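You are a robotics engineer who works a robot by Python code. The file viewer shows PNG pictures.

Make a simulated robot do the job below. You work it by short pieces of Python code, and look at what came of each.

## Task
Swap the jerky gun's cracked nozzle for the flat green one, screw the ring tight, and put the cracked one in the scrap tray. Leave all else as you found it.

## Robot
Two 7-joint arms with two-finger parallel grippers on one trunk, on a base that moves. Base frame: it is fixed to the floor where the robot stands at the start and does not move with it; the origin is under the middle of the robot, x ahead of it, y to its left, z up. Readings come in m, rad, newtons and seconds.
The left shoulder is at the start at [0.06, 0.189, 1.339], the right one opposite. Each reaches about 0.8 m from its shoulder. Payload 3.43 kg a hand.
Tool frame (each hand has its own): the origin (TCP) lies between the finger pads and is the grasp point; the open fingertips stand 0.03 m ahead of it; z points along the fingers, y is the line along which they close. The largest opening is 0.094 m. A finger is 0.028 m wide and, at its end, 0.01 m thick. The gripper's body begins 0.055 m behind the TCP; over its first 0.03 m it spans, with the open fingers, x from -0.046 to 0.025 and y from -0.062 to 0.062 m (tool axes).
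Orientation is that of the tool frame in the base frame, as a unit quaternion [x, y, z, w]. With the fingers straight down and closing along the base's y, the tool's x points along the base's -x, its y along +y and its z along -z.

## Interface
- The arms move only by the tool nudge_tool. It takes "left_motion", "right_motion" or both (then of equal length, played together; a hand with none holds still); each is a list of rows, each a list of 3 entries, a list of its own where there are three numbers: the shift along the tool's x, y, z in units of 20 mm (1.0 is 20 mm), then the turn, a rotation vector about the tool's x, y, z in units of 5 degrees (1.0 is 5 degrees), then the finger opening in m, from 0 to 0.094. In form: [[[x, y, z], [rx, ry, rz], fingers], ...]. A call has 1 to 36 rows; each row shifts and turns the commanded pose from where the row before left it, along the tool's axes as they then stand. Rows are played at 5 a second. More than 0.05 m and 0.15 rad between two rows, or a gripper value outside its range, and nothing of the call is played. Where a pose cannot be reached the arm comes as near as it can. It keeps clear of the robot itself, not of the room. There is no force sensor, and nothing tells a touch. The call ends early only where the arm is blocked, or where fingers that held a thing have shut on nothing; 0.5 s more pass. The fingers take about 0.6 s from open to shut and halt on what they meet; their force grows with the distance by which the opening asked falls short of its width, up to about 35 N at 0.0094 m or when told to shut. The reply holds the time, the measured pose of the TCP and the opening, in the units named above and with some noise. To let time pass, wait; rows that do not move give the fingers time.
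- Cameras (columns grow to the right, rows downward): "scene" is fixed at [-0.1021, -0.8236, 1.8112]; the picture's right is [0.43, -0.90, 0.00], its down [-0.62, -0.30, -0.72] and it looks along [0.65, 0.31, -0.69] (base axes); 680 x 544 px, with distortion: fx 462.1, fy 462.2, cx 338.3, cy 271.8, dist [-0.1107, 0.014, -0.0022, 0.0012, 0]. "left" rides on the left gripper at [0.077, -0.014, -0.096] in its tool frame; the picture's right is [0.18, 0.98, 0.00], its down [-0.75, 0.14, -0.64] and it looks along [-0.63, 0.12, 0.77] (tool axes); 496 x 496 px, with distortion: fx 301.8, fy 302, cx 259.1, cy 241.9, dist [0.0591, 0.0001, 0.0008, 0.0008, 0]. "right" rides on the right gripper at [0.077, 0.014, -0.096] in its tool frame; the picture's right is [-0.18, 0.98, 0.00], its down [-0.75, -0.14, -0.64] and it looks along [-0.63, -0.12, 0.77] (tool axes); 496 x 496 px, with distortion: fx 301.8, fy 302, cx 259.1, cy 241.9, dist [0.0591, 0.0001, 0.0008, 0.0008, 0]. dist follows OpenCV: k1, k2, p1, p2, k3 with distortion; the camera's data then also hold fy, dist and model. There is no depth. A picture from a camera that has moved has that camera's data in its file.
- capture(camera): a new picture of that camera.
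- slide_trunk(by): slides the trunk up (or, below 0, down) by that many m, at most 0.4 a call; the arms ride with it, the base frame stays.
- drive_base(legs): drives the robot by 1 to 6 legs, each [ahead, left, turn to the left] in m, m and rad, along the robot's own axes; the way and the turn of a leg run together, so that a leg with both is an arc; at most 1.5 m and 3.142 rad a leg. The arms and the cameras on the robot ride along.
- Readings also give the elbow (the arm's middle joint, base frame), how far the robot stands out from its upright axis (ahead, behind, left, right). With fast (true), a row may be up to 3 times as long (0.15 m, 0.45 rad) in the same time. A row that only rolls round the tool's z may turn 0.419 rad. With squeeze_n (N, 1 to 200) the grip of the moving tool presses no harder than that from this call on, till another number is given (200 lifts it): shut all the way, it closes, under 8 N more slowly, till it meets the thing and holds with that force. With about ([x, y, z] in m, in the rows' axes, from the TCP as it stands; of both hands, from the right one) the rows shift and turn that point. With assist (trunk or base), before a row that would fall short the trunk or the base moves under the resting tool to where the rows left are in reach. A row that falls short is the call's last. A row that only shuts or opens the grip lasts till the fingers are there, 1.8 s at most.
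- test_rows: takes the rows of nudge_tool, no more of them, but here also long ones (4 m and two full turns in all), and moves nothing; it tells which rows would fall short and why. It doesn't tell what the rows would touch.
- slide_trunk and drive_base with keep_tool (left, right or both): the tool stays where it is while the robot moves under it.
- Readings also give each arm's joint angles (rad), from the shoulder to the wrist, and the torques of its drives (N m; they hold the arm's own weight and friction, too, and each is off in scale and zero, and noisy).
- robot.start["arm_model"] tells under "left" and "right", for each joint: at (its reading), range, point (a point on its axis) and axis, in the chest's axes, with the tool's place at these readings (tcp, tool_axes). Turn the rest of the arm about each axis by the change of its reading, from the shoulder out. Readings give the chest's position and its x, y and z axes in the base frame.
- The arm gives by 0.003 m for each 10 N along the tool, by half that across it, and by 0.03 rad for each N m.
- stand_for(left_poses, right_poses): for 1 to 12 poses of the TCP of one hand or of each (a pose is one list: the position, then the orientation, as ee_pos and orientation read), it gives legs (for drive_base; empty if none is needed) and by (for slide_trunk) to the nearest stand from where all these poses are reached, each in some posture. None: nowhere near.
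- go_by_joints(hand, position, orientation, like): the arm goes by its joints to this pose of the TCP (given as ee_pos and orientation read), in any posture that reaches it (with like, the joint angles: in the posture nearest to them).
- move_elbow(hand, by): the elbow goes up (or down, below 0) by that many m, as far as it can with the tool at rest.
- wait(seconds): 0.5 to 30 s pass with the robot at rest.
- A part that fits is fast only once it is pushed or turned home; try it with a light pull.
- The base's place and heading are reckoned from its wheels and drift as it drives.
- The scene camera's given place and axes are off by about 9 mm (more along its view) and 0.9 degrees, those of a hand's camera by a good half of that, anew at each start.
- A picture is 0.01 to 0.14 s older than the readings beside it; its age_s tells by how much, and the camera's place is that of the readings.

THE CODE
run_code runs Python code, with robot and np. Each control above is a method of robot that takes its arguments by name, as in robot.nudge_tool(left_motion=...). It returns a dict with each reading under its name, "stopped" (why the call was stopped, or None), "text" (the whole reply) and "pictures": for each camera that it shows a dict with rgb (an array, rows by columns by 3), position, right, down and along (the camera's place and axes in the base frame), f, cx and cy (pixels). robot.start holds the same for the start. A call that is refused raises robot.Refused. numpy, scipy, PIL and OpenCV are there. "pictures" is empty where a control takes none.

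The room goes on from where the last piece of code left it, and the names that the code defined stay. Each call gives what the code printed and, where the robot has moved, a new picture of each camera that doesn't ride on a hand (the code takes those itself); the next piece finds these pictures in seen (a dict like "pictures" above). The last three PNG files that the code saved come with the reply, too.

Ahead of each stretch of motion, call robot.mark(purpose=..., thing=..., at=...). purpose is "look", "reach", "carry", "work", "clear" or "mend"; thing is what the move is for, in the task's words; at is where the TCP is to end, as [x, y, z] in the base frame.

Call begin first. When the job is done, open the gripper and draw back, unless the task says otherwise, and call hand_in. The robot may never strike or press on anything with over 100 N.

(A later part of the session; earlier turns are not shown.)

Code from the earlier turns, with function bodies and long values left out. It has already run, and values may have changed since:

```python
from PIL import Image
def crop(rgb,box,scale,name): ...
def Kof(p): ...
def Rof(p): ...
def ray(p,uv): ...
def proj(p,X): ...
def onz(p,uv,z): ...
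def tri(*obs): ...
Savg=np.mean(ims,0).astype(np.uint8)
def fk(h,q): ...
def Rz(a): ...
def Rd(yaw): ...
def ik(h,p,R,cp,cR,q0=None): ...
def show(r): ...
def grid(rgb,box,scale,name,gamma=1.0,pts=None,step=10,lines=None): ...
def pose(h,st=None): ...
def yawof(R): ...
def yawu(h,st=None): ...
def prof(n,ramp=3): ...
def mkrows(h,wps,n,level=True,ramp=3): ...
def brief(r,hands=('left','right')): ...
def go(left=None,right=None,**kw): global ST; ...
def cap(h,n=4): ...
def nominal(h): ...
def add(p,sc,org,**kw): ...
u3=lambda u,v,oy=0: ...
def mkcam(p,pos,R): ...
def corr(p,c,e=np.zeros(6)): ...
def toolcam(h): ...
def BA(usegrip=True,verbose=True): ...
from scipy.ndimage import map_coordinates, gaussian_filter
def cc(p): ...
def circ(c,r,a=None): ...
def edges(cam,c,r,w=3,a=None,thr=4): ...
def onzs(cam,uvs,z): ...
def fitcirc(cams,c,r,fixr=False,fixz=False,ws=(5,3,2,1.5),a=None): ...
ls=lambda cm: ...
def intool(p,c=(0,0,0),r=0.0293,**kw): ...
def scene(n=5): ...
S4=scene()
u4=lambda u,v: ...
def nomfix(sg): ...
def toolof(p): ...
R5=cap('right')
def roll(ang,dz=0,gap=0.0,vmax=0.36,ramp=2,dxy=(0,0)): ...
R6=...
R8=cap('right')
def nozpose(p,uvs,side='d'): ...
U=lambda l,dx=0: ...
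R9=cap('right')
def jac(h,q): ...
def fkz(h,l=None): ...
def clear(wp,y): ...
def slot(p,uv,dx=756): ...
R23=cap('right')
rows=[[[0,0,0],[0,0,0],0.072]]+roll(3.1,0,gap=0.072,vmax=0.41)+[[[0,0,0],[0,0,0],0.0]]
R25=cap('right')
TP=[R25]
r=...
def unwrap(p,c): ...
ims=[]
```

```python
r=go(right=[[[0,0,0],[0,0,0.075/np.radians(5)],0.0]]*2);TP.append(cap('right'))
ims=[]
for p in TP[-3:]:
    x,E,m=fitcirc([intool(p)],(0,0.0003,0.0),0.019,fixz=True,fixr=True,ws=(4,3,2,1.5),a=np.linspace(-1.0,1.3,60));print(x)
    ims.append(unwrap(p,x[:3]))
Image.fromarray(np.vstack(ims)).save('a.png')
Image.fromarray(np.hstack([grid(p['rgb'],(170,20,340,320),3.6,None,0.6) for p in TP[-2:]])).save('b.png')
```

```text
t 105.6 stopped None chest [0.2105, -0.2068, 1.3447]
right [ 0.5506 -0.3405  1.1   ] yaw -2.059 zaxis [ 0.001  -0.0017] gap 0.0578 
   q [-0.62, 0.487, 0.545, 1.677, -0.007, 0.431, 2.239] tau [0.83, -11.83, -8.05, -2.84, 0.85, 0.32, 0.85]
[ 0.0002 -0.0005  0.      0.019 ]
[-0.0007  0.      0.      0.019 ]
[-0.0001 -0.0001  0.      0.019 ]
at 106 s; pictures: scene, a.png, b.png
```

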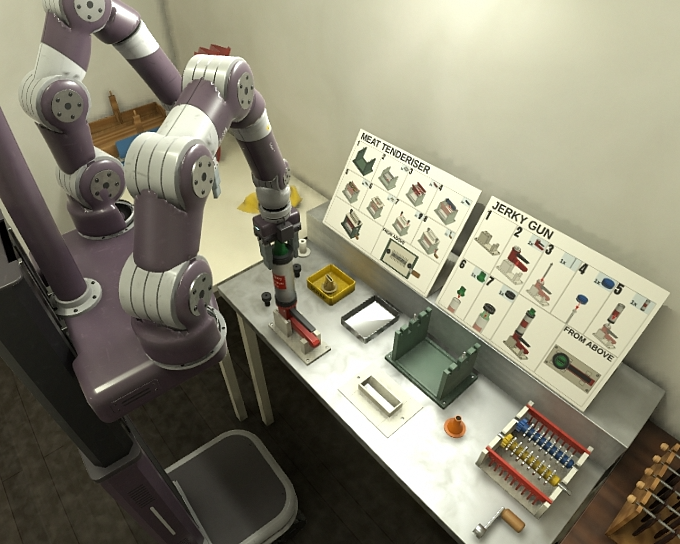

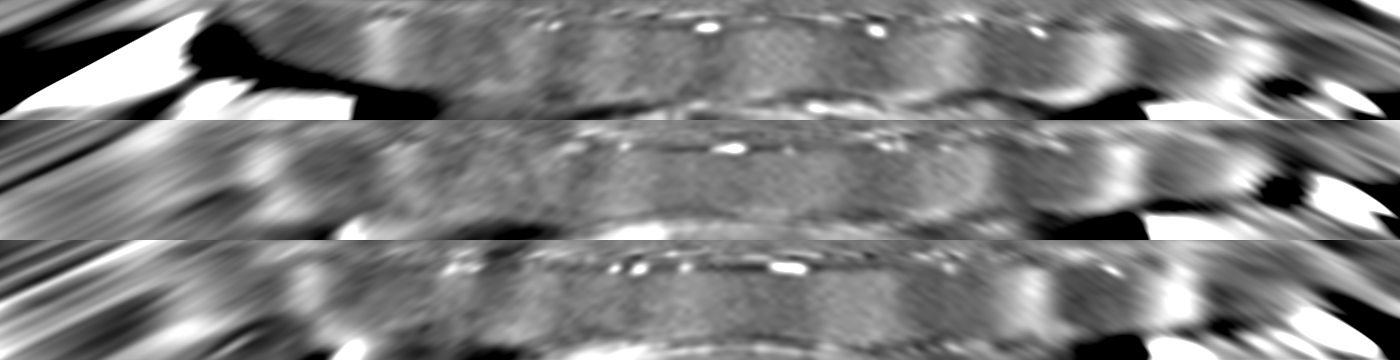

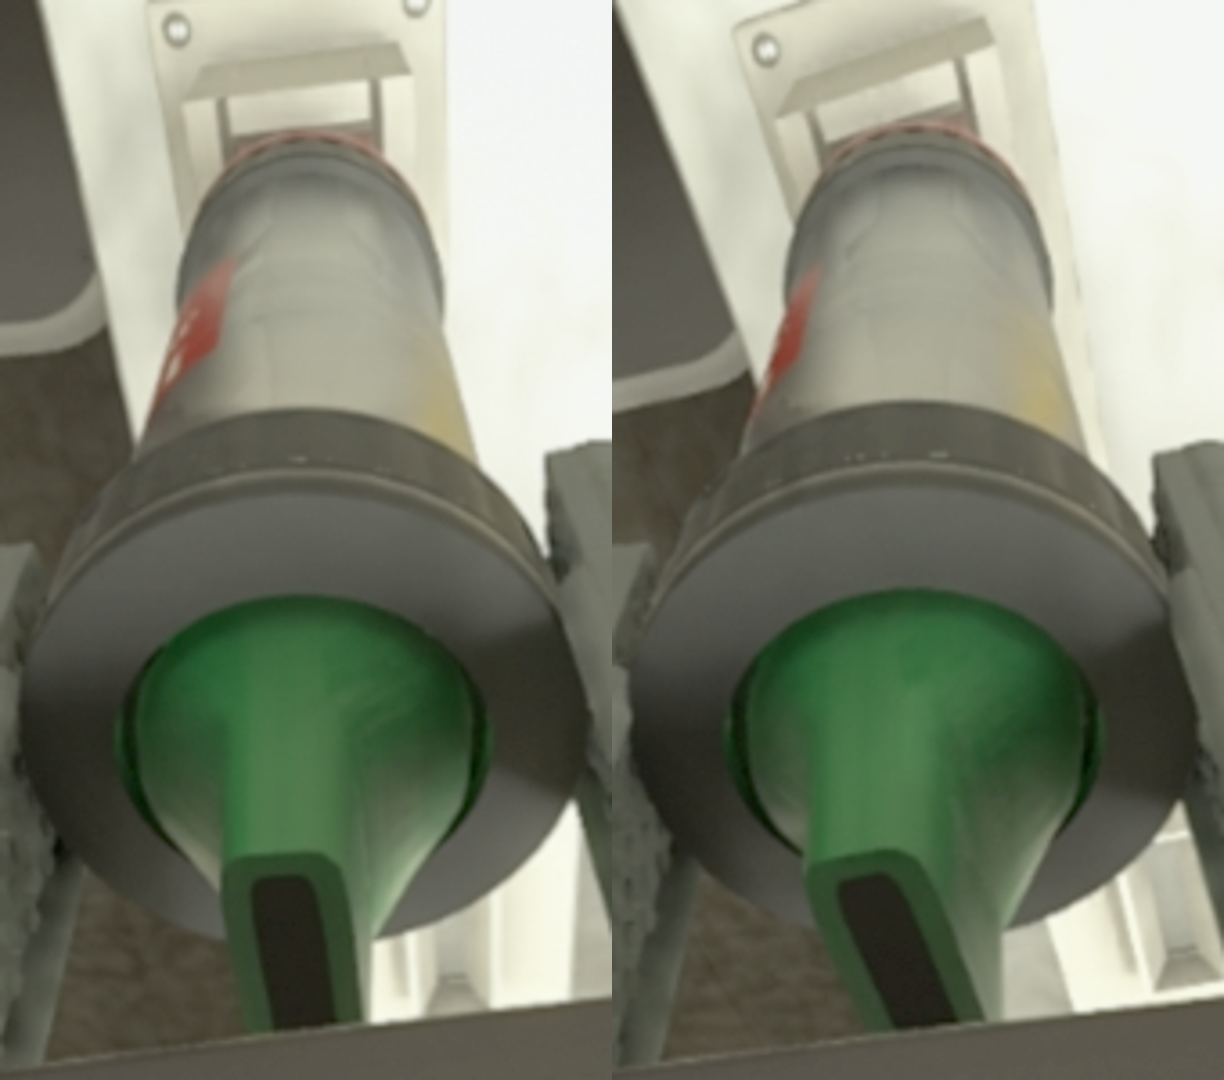

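```python
robot.mark(purpose='clear',thing="jerky gun's ring",at=[0.46,-0.56,1.22])
p0,_=pose('right')
r=go(right=[[[0,0,0],[0,0,0],0.08]]);R26=cap('right')
if r['right_finger_gap']>0.07:
    rr=mkrows('right',[((p0[0],p0[1],1.16),-2.03,0.088),((p0[0]-0.015,p0[1]-0.035,1.198),-1.85,0.094),((0.46,-0.56,1.22),-1.2,0.094)],12)
    r=go(right=rr)
S26=scene(8);Image.fromarray(np.hstack([grid(p,(240,220,365,375),6,None) for p in (Savg,S26)])).save('a.png')
d=np.abs(S26.astype(float)*Savg[300:,400:].mean()/S26[300:,400:].mean()-Savg).max(2)
Image.fromarray(np.clip(d*4,0,255).astype(np.uint8)).resize((1020,816)).save('b.png')
grid(R26['rgb'],(100,0,420,330),3,'c.png',0.7);print()
```

```text
t 106.9 stopped None chest [0.2103, -0.2068, 1.3448]
right [ 0.5498 -0.3399  1.0998] yaw -2.085 zaxis [ 0.0003 -0.0045] gap 0.0797 
   q [-0.62, 0.49, 0.545, 1.674, -0.007, 0.433, 2.267] tau [0.4, -12.28, -8.76, -3.79, 0.07, 0.04, -0.04]
right max step 0.03476210200420635 0.11295401707947066
t 109.8 stopped None chest [0.2088, -0.2077, 1.3437]
right [ 0.4604 -0.5616  1.2186] yaw -1.201 zaxis [0.0035 0.0122] gap 0.0934 
   q [0.07, 0.098, 0.466, 1.932, 0.017, 0.649, 0.67] tau [-0.2, -8.24, -8.2, -4.62, 0.04, 0.03, 0.01]
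at 110 s; pictures: scene, a.png, b.png, c.png
```

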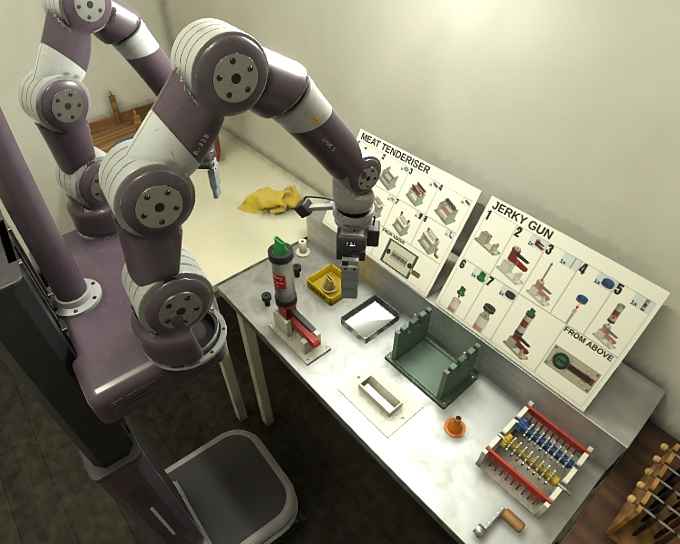

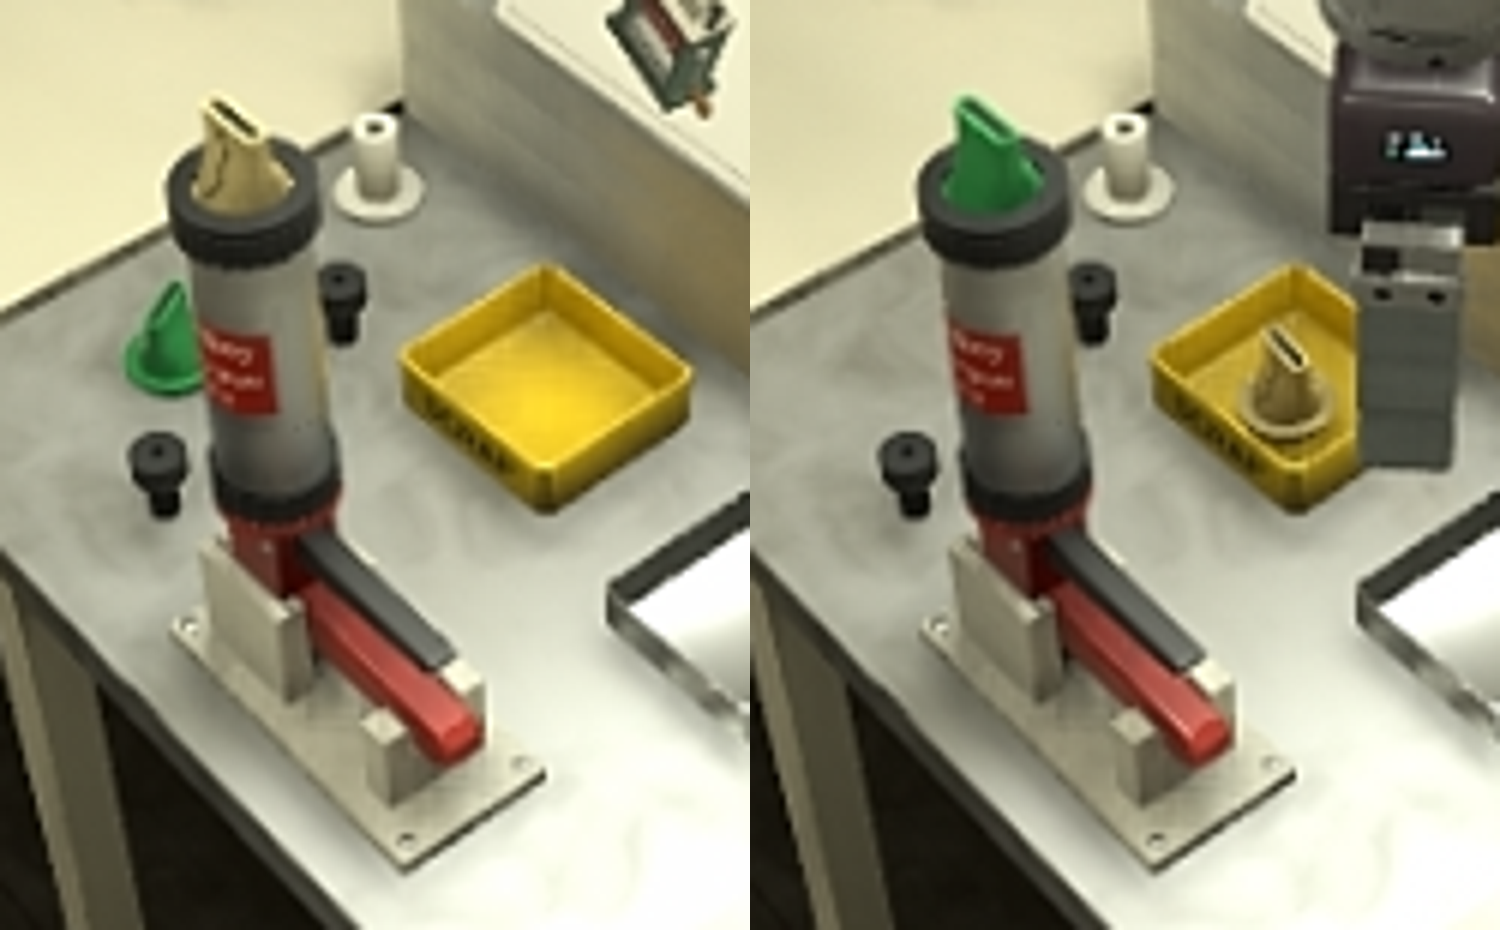

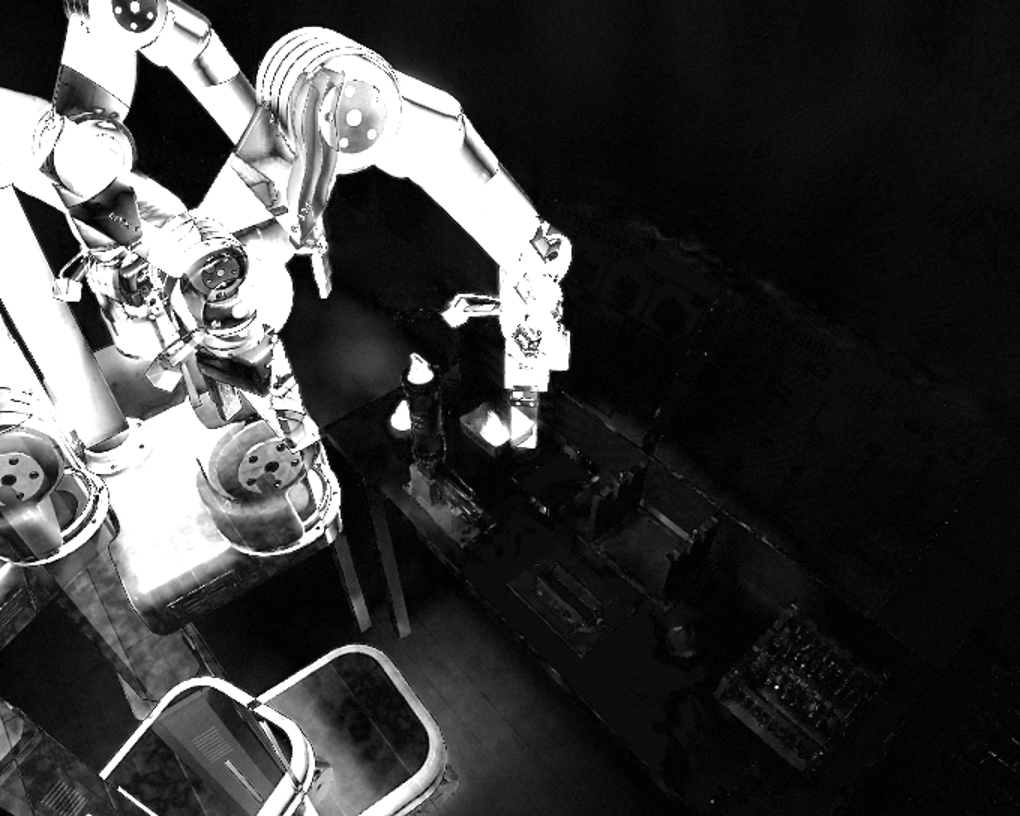

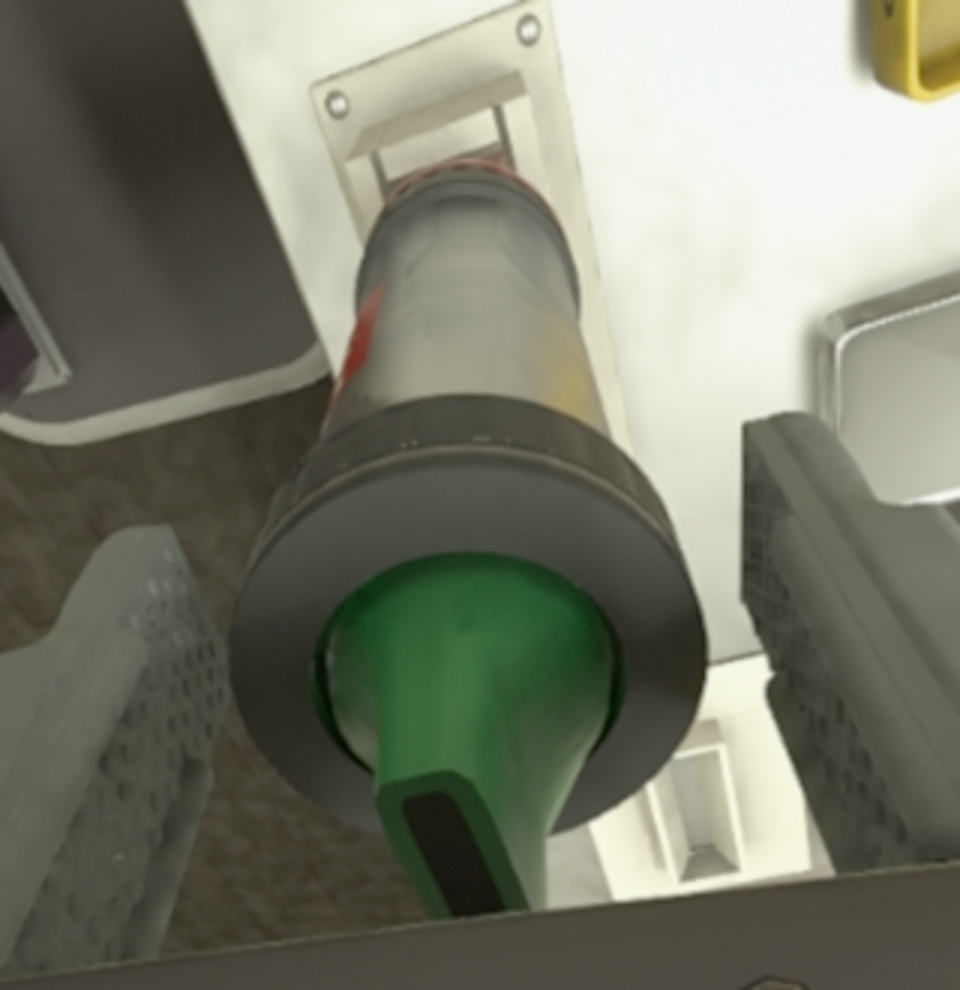

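Request:
hand_in()

```text
Handed in.
```

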